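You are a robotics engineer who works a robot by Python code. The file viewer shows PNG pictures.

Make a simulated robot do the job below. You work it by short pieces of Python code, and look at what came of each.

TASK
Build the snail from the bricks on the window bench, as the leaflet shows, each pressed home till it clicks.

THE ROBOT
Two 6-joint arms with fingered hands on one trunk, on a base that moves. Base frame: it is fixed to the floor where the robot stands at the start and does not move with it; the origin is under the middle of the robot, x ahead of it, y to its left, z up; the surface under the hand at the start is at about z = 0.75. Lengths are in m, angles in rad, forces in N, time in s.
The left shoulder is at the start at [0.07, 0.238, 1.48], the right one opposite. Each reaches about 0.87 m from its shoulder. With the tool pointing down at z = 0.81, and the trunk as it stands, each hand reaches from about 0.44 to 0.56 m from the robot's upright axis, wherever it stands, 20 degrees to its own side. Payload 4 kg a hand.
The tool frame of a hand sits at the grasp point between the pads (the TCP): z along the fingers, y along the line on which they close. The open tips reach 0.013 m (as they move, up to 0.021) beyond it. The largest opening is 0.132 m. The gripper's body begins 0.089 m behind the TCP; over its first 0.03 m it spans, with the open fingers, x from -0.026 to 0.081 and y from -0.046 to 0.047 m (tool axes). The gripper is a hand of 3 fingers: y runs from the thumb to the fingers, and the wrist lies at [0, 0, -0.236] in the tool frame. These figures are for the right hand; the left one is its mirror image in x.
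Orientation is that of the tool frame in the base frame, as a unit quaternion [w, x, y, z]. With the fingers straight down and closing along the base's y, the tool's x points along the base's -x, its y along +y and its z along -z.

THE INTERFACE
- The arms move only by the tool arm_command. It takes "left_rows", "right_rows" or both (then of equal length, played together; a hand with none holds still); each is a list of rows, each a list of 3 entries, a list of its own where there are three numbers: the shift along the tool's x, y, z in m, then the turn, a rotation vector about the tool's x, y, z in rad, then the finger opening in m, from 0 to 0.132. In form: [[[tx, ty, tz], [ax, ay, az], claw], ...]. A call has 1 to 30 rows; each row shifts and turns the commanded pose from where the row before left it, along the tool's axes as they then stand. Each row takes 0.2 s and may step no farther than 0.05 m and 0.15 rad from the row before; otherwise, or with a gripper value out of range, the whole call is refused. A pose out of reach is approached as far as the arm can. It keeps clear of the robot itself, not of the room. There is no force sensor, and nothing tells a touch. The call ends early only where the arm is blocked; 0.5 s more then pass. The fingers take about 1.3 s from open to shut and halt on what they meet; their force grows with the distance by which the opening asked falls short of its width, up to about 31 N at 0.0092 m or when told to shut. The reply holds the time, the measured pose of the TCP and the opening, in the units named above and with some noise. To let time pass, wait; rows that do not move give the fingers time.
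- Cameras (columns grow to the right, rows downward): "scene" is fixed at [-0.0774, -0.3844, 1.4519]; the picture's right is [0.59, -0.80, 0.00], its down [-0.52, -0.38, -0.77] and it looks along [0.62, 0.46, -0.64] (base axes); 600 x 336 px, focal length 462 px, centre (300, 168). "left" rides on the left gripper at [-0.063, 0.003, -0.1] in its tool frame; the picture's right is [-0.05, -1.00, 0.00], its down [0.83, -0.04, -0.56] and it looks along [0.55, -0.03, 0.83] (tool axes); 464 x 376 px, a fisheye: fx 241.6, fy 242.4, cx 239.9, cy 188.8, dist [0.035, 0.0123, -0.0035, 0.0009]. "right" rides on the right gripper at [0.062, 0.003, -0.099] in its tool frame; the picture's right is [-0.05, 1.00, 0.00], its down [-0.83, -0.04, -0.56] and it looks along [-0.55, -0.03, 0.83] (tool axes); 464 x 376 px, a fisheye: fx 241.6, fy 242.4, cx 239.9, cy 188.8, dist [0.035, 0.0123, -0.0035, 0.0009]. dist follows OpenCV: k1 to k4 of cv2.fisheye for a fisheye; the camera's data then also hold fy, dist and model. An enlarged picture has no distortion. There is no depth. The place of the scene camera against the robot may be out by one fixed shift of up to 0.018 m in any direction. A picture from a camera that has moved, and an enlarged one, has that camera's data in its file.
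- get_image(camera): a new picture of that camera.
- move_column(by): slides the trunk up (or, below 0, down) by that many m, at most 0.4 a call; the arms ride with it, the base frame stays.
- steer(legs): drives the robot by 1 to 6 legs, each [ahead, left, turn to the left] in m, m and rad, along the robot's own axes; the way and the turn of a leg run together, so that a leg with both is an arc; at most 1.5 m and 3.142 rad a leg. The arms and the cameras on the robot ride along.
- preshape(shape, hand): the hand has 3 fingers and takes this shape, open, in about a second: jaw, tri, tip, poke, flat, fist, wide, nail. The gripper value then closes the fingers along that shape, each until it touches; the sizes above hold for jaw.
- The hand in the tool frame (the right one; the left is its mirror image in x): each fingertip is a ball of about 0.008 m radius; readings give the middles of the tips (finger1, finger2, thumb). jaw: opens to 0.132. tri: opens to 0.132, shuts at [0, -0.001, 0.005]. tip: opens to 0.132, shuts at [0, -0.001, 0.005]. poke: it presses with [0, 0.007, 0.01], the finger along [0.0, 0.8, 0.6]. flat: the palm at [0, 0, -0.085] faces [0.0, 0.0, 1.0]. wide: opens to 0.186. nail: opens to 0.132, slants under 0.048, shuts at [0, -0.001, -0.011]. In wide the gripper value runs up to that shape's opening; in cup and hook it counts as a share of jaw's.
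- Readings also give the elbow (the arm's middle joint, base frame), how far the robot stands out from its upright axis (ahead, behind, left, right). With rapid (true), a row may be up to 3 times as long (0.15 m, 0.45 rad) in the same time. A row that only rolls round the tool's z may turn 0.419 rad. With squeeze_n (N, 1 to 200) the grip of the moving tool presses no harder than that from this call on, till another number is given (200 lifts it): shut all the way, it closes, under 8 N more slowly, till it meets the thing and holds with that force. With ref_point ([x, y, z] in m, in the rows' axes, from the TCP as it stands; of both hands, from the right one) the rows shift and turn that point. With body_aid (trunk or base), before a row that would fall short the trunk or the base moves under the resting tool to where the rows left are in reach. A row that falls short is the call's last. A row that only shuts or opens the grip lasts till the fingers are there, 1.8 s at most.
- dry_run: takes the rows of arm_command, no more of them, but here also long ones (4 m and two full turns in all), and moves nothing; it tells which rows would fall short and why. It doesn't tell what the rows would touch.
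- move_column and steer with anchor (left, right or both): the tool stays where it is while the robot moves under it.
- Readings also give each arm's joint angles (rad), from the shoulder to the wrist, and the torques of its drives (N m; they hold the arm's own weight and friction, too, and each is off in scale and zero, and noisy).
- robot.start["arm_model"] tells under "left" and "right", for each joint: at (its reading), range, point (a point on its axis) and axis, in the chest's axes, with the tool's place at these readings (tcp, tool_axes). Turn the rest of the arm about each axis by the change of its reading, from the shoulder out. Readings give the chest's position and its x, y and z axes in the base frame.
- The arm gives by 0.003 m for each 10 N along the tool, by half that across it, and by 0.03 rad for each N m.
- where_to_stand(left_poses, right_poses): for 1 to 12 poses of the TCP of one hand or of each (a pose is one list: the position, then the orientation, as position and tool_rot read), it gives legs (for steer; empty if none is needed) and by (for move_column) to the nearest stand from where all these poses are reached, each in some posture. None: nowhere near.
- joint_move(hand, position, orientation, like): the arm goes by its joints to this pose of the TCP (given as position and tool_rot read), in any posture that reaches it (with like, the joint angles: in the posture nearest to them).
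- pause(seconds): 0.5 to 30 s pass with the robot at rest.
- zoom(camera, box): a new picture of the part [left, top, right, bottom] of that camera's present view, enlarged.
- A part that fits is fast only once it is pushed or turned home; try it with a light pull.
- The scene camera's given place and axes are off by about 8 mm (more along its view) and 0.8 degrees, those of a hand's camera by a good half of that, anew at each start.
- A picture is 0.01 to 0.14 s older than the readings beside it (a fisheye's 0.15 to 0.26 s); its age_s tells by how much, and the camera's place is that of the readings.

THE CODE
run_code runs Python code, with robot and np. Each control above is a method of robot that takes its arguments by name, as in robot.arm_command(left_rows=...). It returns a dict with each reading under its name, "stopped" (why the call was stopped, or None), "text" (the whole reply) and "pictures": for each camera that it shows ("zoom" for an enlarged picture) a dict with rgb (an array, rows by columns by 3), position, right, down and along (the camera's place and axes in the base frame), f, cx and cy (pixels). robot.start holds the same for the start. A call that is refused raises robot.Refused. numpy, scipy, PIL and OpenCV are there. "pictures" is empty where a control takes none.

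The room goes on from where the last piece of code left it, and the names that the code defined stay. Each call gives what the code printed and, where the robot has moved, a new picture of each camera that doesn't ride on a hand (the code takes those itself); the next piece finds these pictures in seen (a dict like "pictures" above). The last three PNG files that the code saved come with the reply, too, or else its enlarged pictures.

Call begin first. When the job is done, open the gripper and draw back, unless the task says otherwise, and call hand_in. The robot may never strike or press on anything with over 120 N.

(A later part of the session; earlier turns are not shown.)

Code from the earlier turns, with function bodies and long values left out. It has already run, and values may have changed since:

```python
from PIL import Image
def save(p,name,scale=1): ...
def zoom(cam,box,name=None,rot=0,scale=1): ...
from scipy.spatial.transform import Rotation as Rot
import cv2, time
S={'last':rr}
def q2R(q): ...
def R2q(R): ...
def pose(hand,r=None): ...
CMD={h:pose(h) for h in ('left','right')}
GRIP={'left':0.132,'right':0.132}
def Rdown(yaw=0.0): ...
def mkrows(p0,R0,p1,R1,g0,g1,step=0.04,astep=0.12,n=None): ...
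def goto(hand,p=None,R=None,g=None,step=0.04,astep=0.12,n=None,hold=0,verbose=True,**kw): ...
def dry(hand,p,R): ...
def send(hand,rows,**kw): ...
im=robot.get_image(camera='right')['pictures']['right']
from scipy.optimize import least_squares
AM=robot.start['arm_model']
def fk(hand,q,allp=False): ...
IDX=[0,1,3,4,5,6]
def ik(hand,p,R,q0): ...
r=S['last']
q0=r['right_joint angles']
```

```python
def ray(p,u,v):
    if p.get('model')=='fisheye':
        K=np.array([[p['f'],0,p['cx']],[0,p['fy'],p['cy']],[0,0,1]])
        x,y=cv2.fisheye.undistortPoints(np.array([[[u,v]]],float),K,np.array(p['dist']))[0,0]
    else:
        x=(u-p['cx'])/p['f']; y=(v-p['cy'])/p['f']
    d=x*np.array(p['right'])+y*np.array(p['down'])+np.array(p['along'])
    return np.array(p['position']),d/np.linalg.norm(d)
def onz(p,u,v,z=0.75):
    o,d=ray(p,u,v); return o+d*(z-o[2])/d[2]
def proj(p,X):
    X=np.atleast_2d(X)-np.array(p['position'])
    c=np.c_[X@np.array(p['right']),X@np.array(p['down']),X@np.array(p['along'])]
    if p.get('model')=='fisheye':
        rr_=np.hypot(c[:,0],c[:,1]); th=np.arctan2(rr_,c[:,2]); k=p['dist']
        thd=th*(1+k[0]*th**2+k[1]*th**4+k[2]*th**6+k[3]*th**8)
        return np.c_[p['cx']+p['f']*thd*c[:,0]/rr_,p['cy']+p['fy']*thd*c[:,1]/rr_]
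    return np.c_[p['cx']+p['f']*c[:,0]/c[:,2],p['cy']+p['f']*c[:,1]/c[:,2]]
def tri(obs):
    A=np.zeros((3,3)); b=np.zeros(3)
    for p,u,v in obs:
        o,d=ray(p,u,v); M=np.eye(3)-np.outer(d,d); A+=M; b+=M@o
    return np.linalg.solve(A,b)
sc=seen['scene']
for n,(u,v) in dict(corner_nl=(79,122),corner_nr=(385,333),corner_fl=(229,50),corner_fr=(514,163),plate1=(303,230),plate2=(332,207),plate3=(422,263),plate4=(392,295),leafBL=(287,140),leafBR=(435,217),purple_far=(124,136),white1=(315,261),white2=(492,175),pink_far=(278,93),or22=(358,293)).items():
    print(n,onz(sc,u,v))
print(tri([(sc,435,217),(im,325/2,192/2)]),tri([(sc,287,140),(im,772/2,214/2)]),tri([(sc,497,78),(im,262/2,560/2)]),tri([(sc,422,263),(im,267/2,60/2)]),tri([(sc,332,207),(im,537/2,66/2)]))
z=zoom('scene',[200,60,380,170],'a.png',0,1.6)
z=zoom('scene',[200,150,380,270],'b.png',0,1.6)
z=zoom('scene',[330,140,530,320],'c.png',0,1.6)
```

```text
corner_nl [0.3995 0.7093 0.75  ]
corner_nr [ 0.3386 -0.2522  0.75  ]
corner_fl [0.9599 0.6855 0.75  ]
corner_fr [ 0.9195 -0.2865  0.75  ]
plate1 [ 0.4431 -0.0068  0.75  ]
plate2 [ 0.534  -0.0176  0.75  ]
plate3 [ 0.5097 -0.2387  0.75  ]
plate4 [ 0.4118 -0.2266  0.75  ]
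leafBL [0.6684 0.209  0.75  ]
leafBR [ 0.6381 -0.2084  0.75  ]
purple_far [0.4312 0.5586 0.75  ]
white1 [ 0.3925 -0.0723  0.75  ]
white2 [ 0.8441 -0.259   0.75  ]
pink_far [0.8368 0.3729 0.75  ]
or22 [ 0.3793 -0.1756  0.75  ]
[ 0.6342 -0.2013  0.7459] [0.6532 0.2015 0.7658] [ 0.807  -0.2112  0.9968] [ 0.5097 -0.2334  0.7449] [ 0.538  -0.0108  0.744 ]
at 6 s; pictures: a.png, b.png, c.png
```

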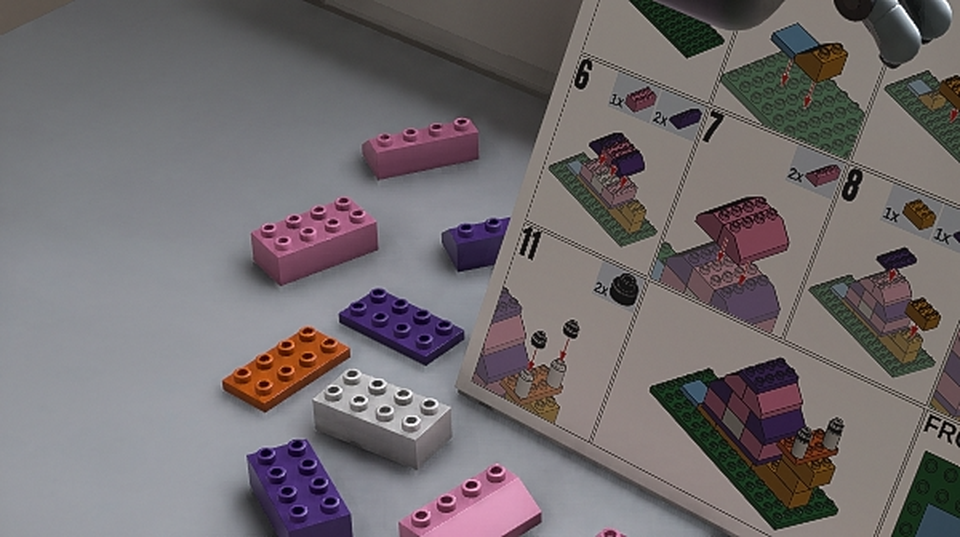

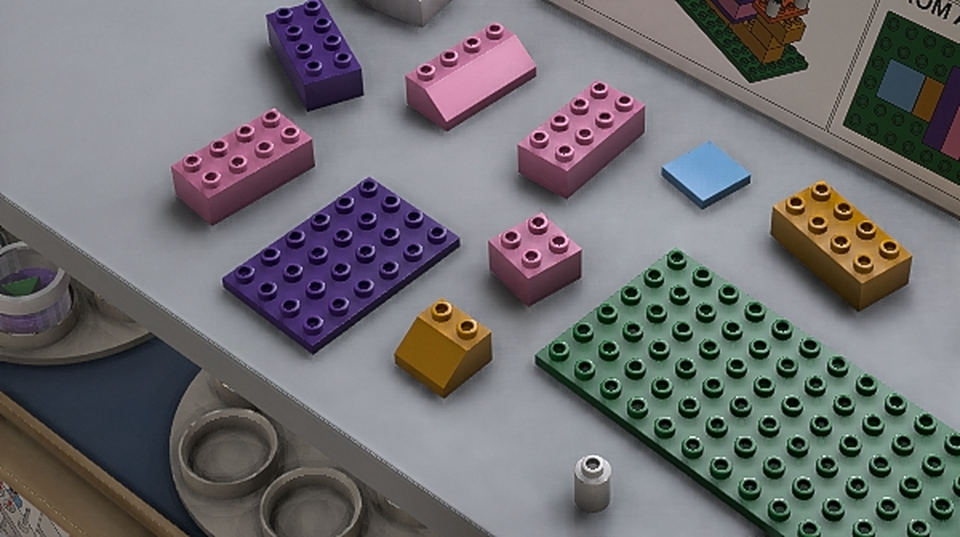

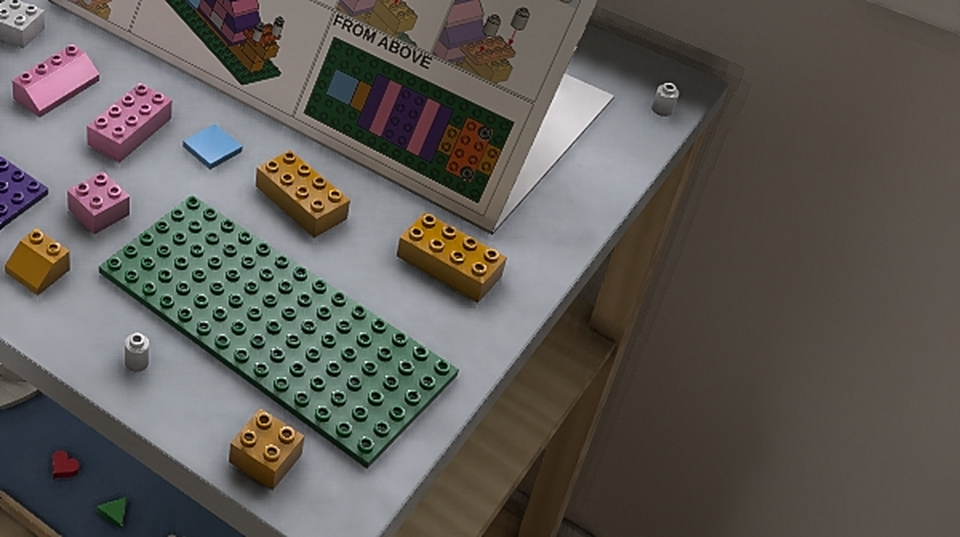

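```python
for p in ([0.62,0.36,1.08],[0.60,0.30,1.08]):
  for yaw in (0,-2.3,1.57,2.3):
    print(p,yaw,dry('left',p,Rdown(yaw)).split('\n')[0])
```

```text
[0.62, 0.36, 1.08] 0 every row is in reach
[0.62, 0.36, 1.08] -2.3 every row is in reach
[0.62, 0.36, 1.08] 1.57 every row is in reach
[0.62, 0.36, 1.08] 2.3 left hand would fall short: row 6, 7, 8 (row 6: joint 6 at its end (1 is at the shoulder); short by 0.011 m and 0.209 rad; another posture of the arm reaches the last pose; with body_aid the robot looks for a place from which the rows are in reach)
[0.6, 0.3, 1.08] 0 every row is in reach
[0.6, 0.3, 1.08] -2.3 every row is in reach
[0.6, 0.3, 1.08] 1.57 left hand would fall short: row 6 (row 6: joint 6 at its end (1 is at the shoulder); short by 0.006 m and 0.087 rad; no clear posture reaches the last pose from here; it does with the base 0.0 m ahead and -0.1 to the left; it does with the tool turned by [-0.192, -0.192, 0.0] rad about the base axes; with body_aid the robot looks for a place from which the rows are in reach)
[0.6, 0.3, 1.08] 2.3 left hand would fall short: row 6, 7, 8 (row 6: joint 6 at its end (1 is at the shoulder); short by 0.015 m and 0.244 rad; another posture of the arm reaches the last pose; with body_aid the robot looks for a place from which the rows are in reach)
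at 6 s; pictures: scene
```

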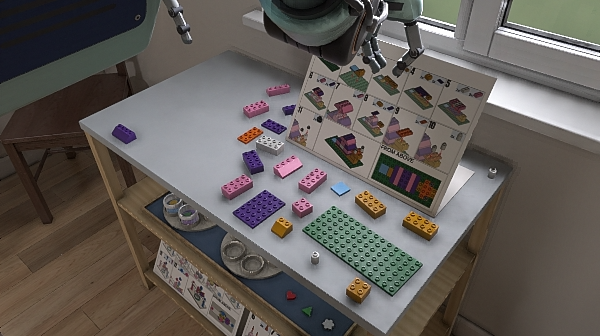

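```python
r=goto('left',[0.64,0.36,1.08],Rdown(1.5))
robot.pause(seconds=0.5)
L1=robot.get_image(camera='left')['pictures']['left']; save(L1,'l.png',2)
```

```text
STOPPED: stopped in row 1 (right hand): the arm was blocked (arm near the robot's body); the commanded pose is now the measured one ["stopped in row 1 (right hand): the arm was blocked (arm near the robot's body); the commanded pose is now the measured one"]
left at [0.4685 0.3722 1.0784] err mm [-171.5   12.2   -1.6] rot err [-0.001  0.002 -1.5  ] grip 0.1315 t 6.9
at 7 s; pictures: scene, l.png
```

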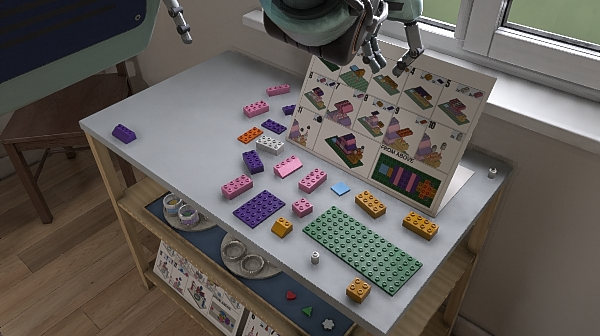

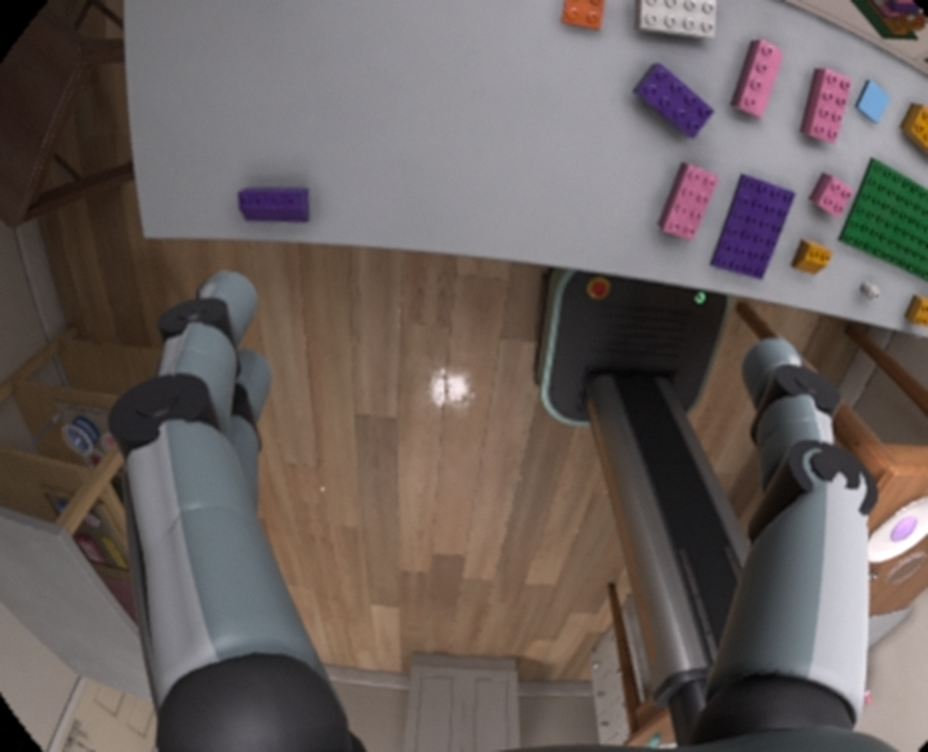

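```python
CMD['right']=pose('right')
r=goto('right',[0.57,-0.22,1.07],Rdown(0),g=0.132)
r=goto('left',[0.64,0.36,1.08],Rdown(1.5))
robot.pause(seconds=0.5)
L1=robot.get_image(camera='left')['pictures']['left']; save(L1,'l.png',2)
R1=robot.get_image(camera='right')['pictures']['right']; save(R1,'r.png',2)
```

```text
right at [ 0.57  -0.22   1.067] err mm [ 0.  0. -3.] rot err [0.    0.002 0.   ] grip 0.1319 t 9.4
left at [0.6401 0.3578 1.0801] err mm [ 0.1 -2.2  0.1] rot err [-0.    -0.003 -0.001] grip 0.1315 t 12.6
at 13 s; pictures: scene, l.png, r.png
```

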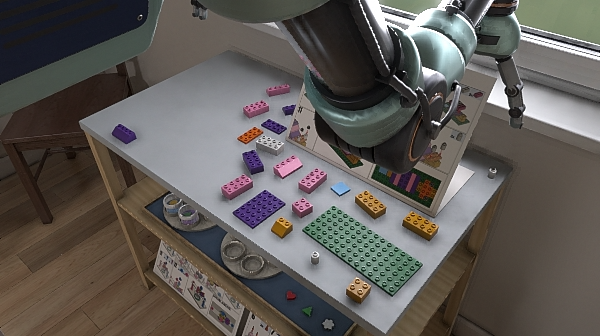

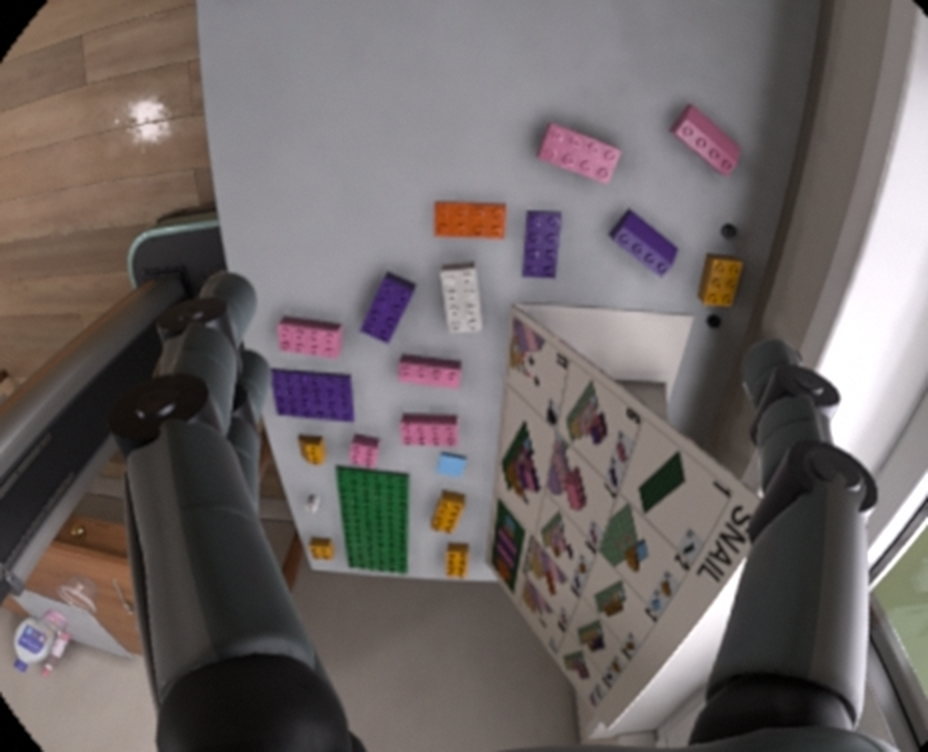

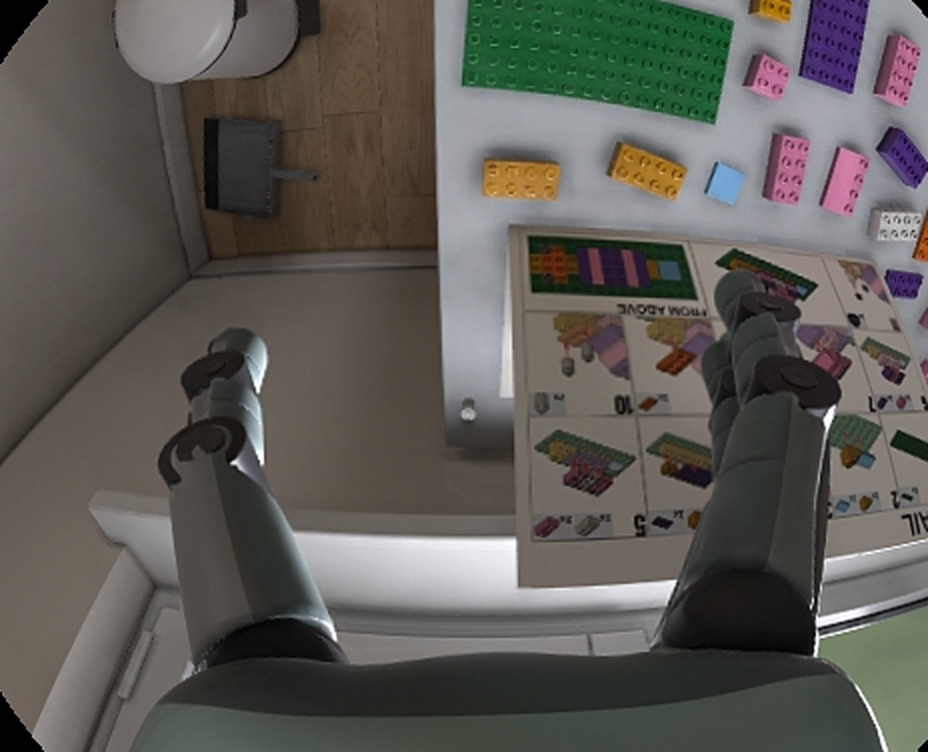

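```python
zA=zoom('left',[260,40,400,180],'a.png',0,2)
zB=zoom('left',[280,220,360,300],'b.png',90,2)
zC=zoom('left',[262,170,332,240],'c.png',90,2)
for n,(u,v) in dict(blk1=(729,231),blk2=(714,321),o23=(721,281),pinkS=(706,140),purpS=(644,243),pink=(580,153),leafback=(692,316),leaffront=(513,305),back1=(815,50),back2=(760,300)).items():
    print(n,onz(L1,u/2,v/2,0.755))
```

```text
blk1 [0.8814 0.3016 0.755 ]
blk2 [0.8854 0.2027 0.755 ]
o23 [0.8833 0.2485 0.755 ]
pinkS [0.8434 0.3862 0.755 ]
purpS [0.7938 0.285  0.755 ]
pink [0.7273 0.3666 0.755 ]
leafback [0.8581 0.2083 0.755 ]
leaffront [0.67   0.2205 0.755 ]
back1 [0.9484 0.4866 0.755 ]
back2 [0.9362 0.2287 0.755 ]
at 13 s; pictures: a.png, b.png, c.png
```

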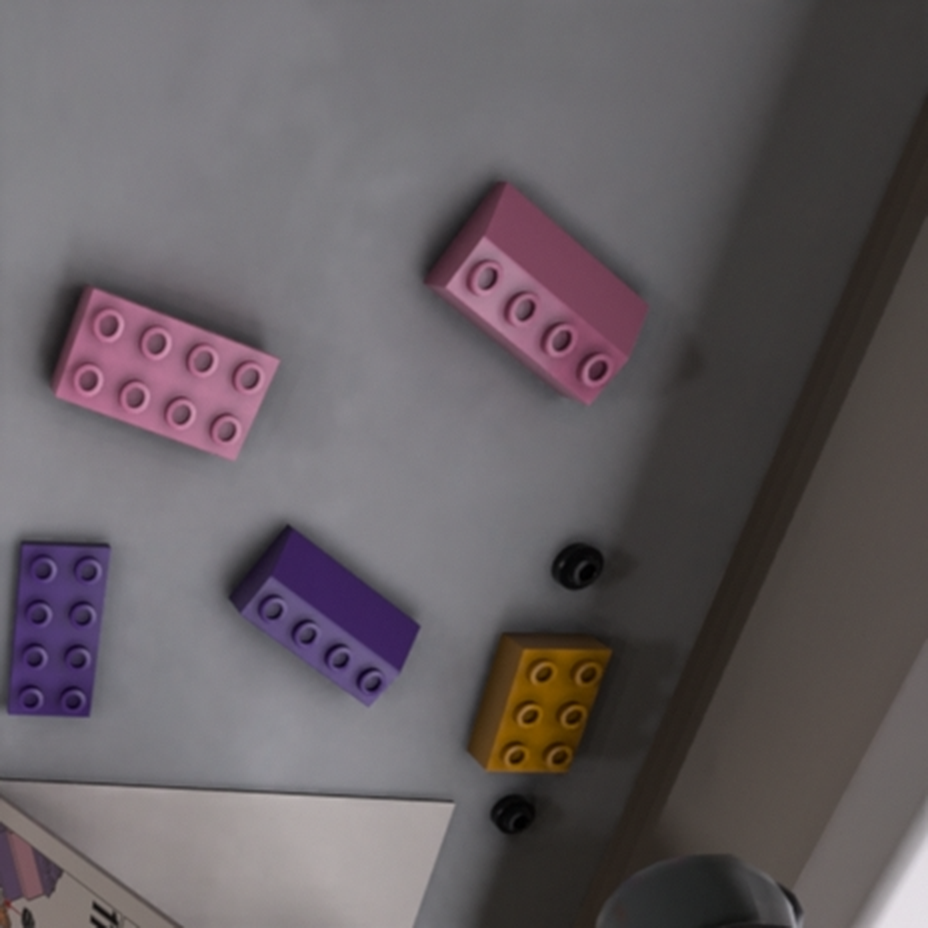

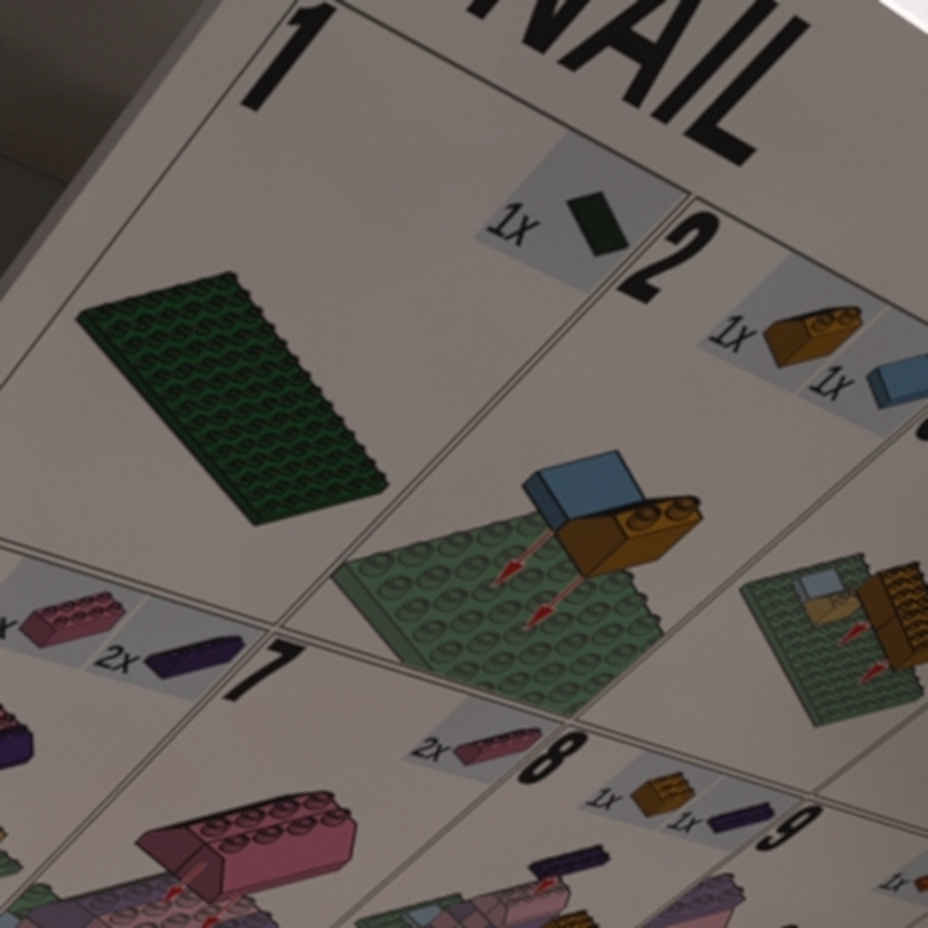

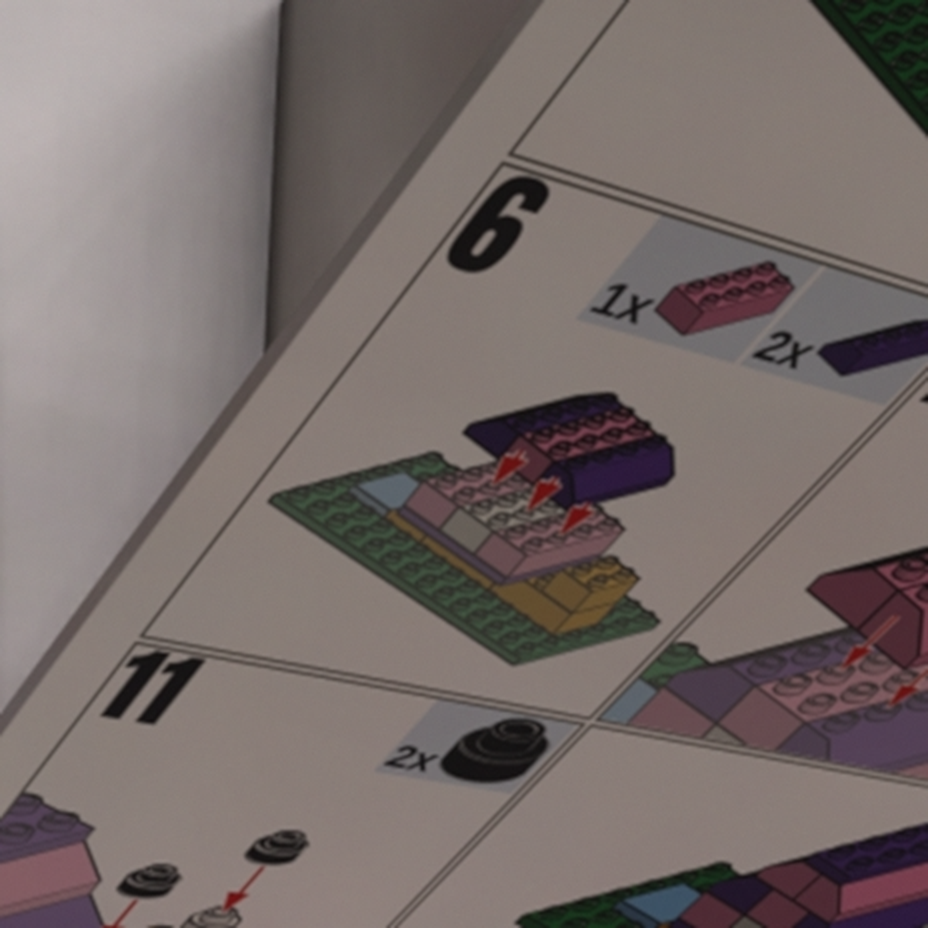

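```python
tiles=[]
def shape(hand,s):
    r=robot.preshape(shape=s,hand=hand); S['last']=r; GRIP[hand]=r[hand+'_grip_width']; return r
for s in ('jaw','tri','tip','nail'):
    r=shape('right',s)
    for g in (0.064,0.032,0.016):
        r=goto('right',g=g,verbose=False)
        print(s,g,r['right_grip_width'],r['right_fingertips'])
        tiles.append(robot.get_image(camera='right')['pictures']['right']['rgb'])
Image.fromarray(np.vstack([np.hstack(tiles[i*3:i*3+3]) for i in range(4)])).save('a.png')
```

```text
jaw 0.064 0.0617 [[0.0116, 0.0396, 0.0052], [-0.0115, 0.0389, 0.0051], [0.0001, -0.0403, 0.0039]]
jaw 0.032 0.0323 [[0.012, 0.0227, 0.005], [-0.0114, 0.0226, 0.0044], [0.0005, -0.0235, 0.0023]]
jaw 0.016 0.0156 [[0.0122, 0.0158, 0.0051], [-0.012, 0.0158, 0.0051], [0.0002, -0.0158, 0.004]]
tri 0.064 0.0634 [[0.0123, 0.039, 0.0043], [-0.0129, 0.0384, 0.0054], [0.0, -0.0416, 0.004]]
tri 0.032 0.0297 [[0.0123, 0.0223, 0.0043], [-0.0121, 0.0215, 0.0054], [-0.0001, -0.0227, 0.0041]]
tri 0.016 0.0154 [[0.0118, 0.0161, 0.0059], [-0.0123, 0.0167, 0.0057], [-0.0001, -0.0173, 0.004]]
tip 0.064 0.064 [[0.0123, 0.0392, 0.0048], [-0.0114, 0.0386, 0.0048], [-0.0007, -0.0421, 0.0049]]
tip 0.032 0.0293 [[0.0127, 0.0211, 0.0047], [-0.0124, 0.0215, 0.0048], [0.0, -0.0208, 0.0035]]
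tip 0.016 0.0151 [[0.0118, 0.0138, 0.0039], [-0.0118, 0.0149, 0.0038], [-0.0005, -0.0134, 0.0027]]
nail 0.064 0.065 [[0.0118, 0.0321, -0.0013], [-0.0123, 0.0327, 0.0006], [0.0004, -0.0319, 0.0008]]
nail 0.032 0.0343 [[0.0129, 0.0255, -0.0113], [-0.0118, 0.0248, -0.0112], [-0.0004, -0.0257, -0.0122]]
nail 0.016 0.0154 [[0.0125, 0.0156, -0.0109], [-0.0118, 0.016, -0.0108], [-0.0006, -0.0167, -0.011]]
at 34 s; pictures: scene, a.png
```

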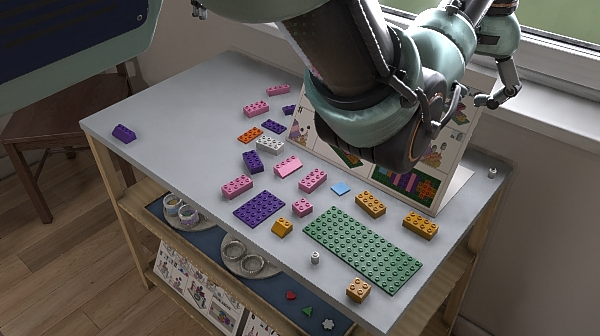

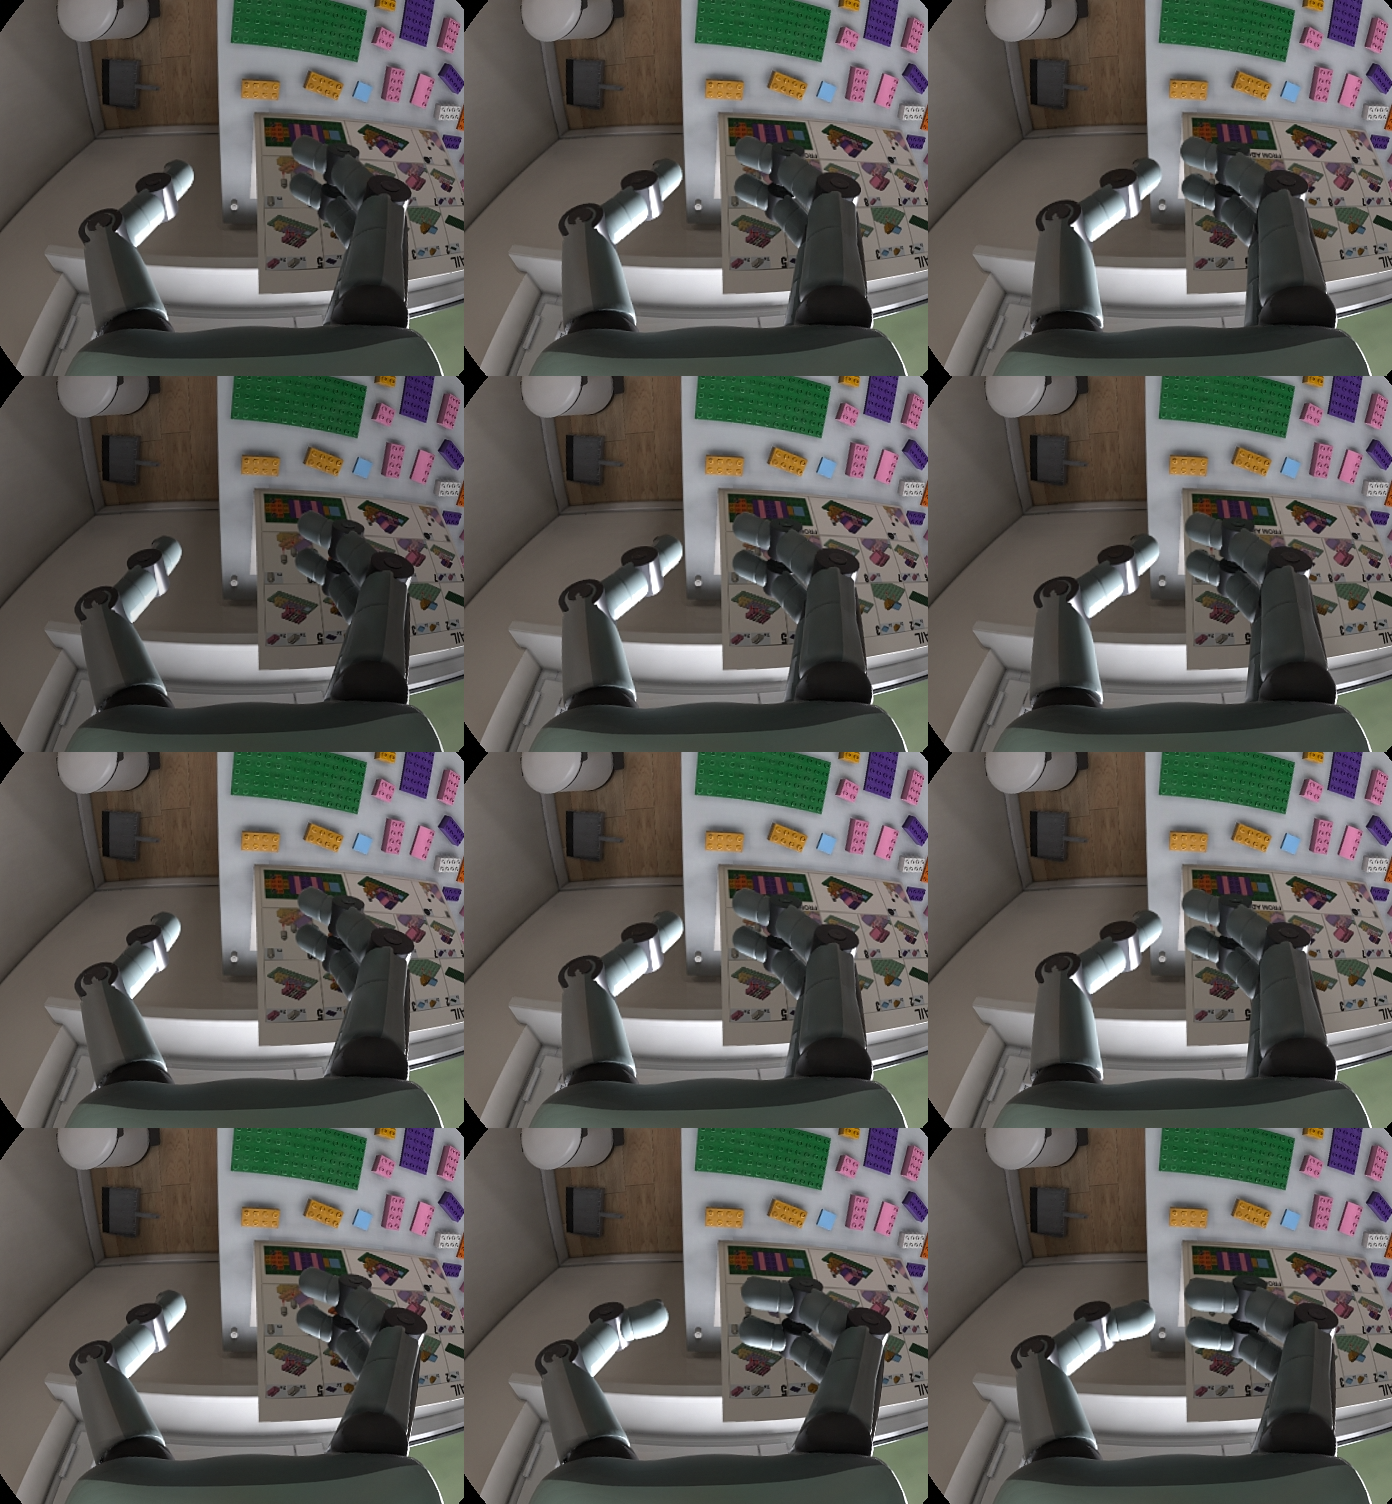

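```python
def sync():
    for h in ('left','right'): CMD[h]=pose(h)
def column(by,**kw):
    r=robot.move_column(by=by,**kw); S['last']=r; sync()
    print('chest',r['chest position'],'stopped',r['stopped'],'R',r['right_position'],'L',r['left_position']); return r
def steer(legs,**kw):
    r=robot.steer(legs=legs,**kw); S['last']=r; sync()
    print('base',r['robot x, y, heading'],'stopped',r['stopped'],'R',r['right_position'],'L',r['left_position'],'out',r['stands out']); return r
shape('right','jaw')
r=goto('left',[0.48,0.42,1.07],Rdown(0))
r=goto('right',[0.48,-0.24,1.02],Rdown(0))
r=steer([[0,0.13,0]])
r=column(-0.13)
robot.pause(seconds=0.5)
R1=robot.get_image(camera='right')['pictures']['right']; save(R1,'r.png',2)
L1=robot.get_image(camera='left')['pictures']['left']; save(L1,'l.png',2)
```

```text
left at [0.4781 0.4165 1.0713] err mm [-1.9 -3.5  1.3] rot err [ 0.002 -0.006  0.002] grip 0.1315 t 38.9
right at [ 0.479  -0.2416  1.0181] err mm [-1.  -1.6 -1.9] rot err [ 0.002 -0.002  0.   ] grip 0.1314 t 40.0
base [-0.0017, 0.1311, -0.002] stopped None R [0.4799, -0.11, 1.0187] L [0.4776, 0.5479, 1.0701] out [0.565, 0.235, 0.502, 0.326]
chest [0.0034, 0.1297, 1.3504] stopped None R [0.4791, -0.1121, 0.8887] L [0.4777, 0.5465, 0.9423]
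at 45 s; pictures: scene, r.png, l.png
```

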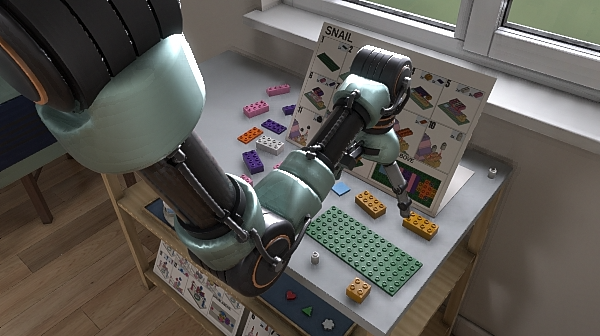

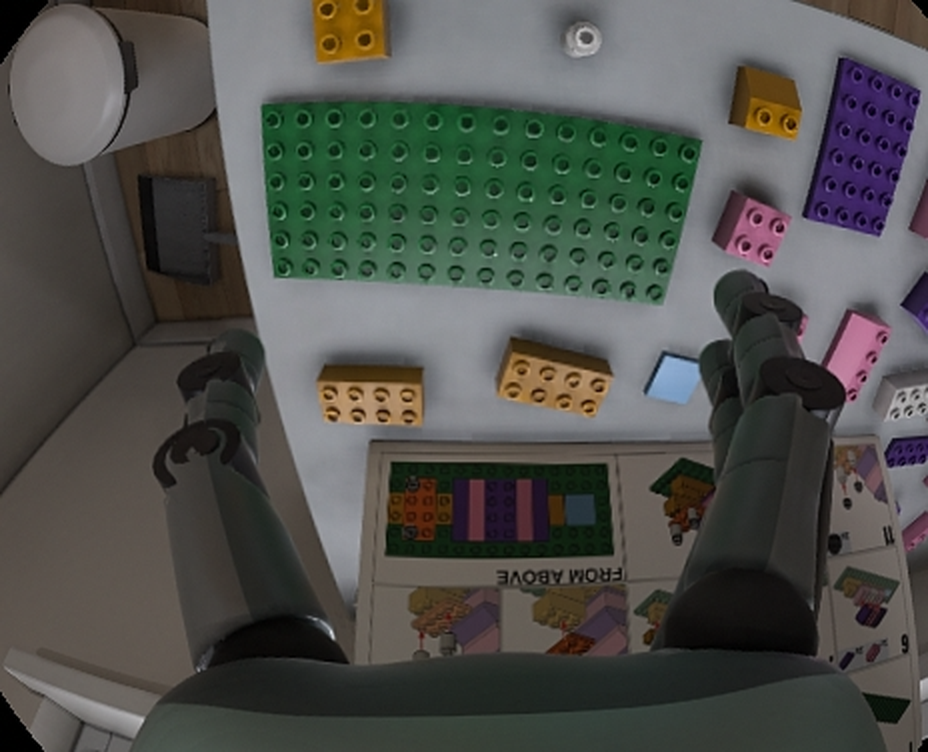

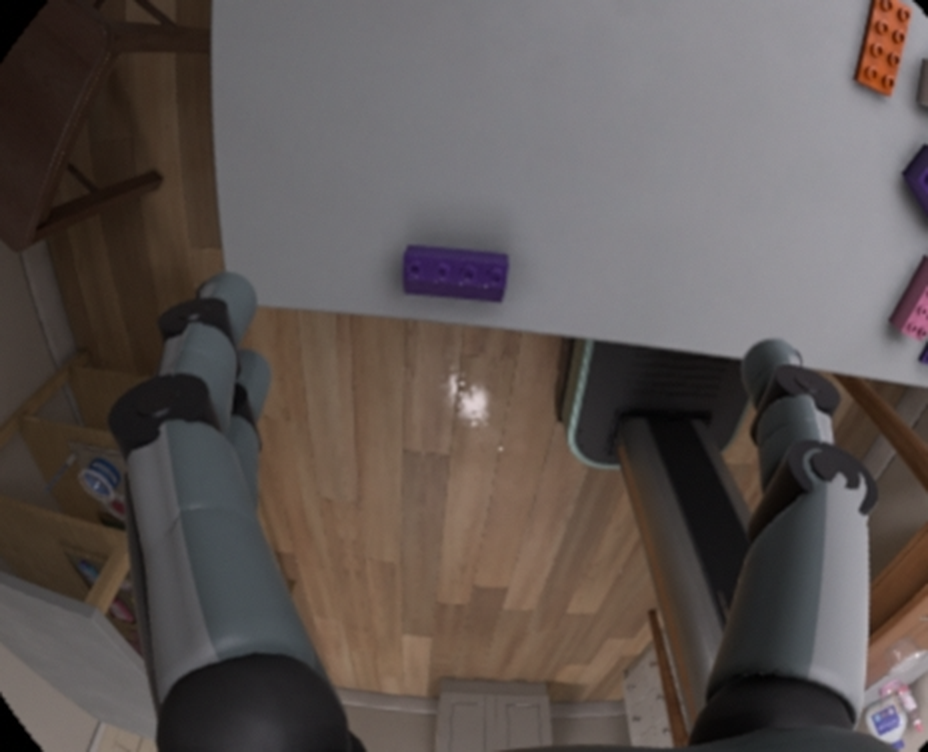

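```python
zP=zoom('right',[125,0,360,235],'a.png',0,2)
zP2=zoom('right',[200,60,278,138],'b.png',0,2)
zP3=zoom('right',[238,150,316,228],'c.png',0,2)
for z in (zP,zP2,zP3): print({k:v for k,v in z.items() if k!='rgb'})
print(S['last']['text'])
```

```text
{'position': array([ 0.4172, -0.1079,  0.9872]), 'right': array([0.053 , 0.9985, 0.0006]), 'down': array([ 0.8309, -0.0445,  0.5546]), 'along': array([ 0.5539, -0.0289, -0.832 ]), 'f': 356.0, 'cx': 225.6, 'cy': 381.2, 'age_s': 0.226}
{'position': array([ 0.4172, -0.1079,  0.9872]), 'right': array([0.053 , 0.9985, 0.0006]), 'down': array([ 0.8309, -0.0445,  0.5546]), 'along': array([ 0.5539, -0.0289, -0.832 ]), 'f': 1243.3, 'cx': 237.0, 'cy': 727.8, 'age_s': 0.226}
{'position': array([ 0.4172, -0.1079,  0.9872]), 'right': array([0.053 , 0.9985, 0.0006]), 'down': array([ 0.8309, -0.0445,  0.5546]), 'along': array([ 0.5539, -0.0289, -0.832 ]), 'f': 1384.2, 'cx': 10.6, 'cy': 230.3, 'age_s': 0.226}
time: 44.0
left_position: [0.4777, 0.5465, 0.9423]
left_tool_rot: [0.001, -0.001, 1.0, 0.001]
left_grip_width: 0.1315
left_shape: jaw
left_fingertips: [[-0.0117, 0.0743, 0.0054], [0.0123, 0.0739, 0.0048], [-0.0002, -0.0744, 0.0042]]
left_joint angles: [0.262, 0.59, 0.0, 1.656, 0.606, -1.897, 1.623]
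left_joint torques: [10.52, 6.19, 0.49, 5.1, -0.11, 0.1, 0.13]
left_elbow: [0.1665, 0.5432, 1.1007]
right_position: [0.4791, -0.1121, 0.8887]
right_tool_rot: [0.0, 0.0, 1.0, 0.001]
right_grip_width: 0.1314
right_shape: jaw
right_fingertips: [[0.0113, 0.0746, 0.0053], [-0.012, 0.0725, 0.0063], [-0.0007, -0.0756, 0.0044]]
right_joint angles: [0.227, 0.012, 0.0, 1.702, 0.016, -1.927, -1.567]
right_joint torques: [9.6, 0.25, -0.49, 7.24, 0.16, 0.21, 0.3]
right_elbow: [0.1686, -0.1135, 1.0417]
trunk travel left (down, up): [-0.796, 0.144]
robot x, y, heading: [-0.0017, 0.1308, -0.002]
stands out: [0.565, 0.235, 0.502, 0.326]
chest position: [0.0034, 0.1297, 1.3504]
chest axes: [[1.0, 0.0, -0.0022], [0.0, 1.0, -0.0007], [0.0022, 0.0007, 1.0]]
at 45 s; pictures: a.png, b.png, c.png
```

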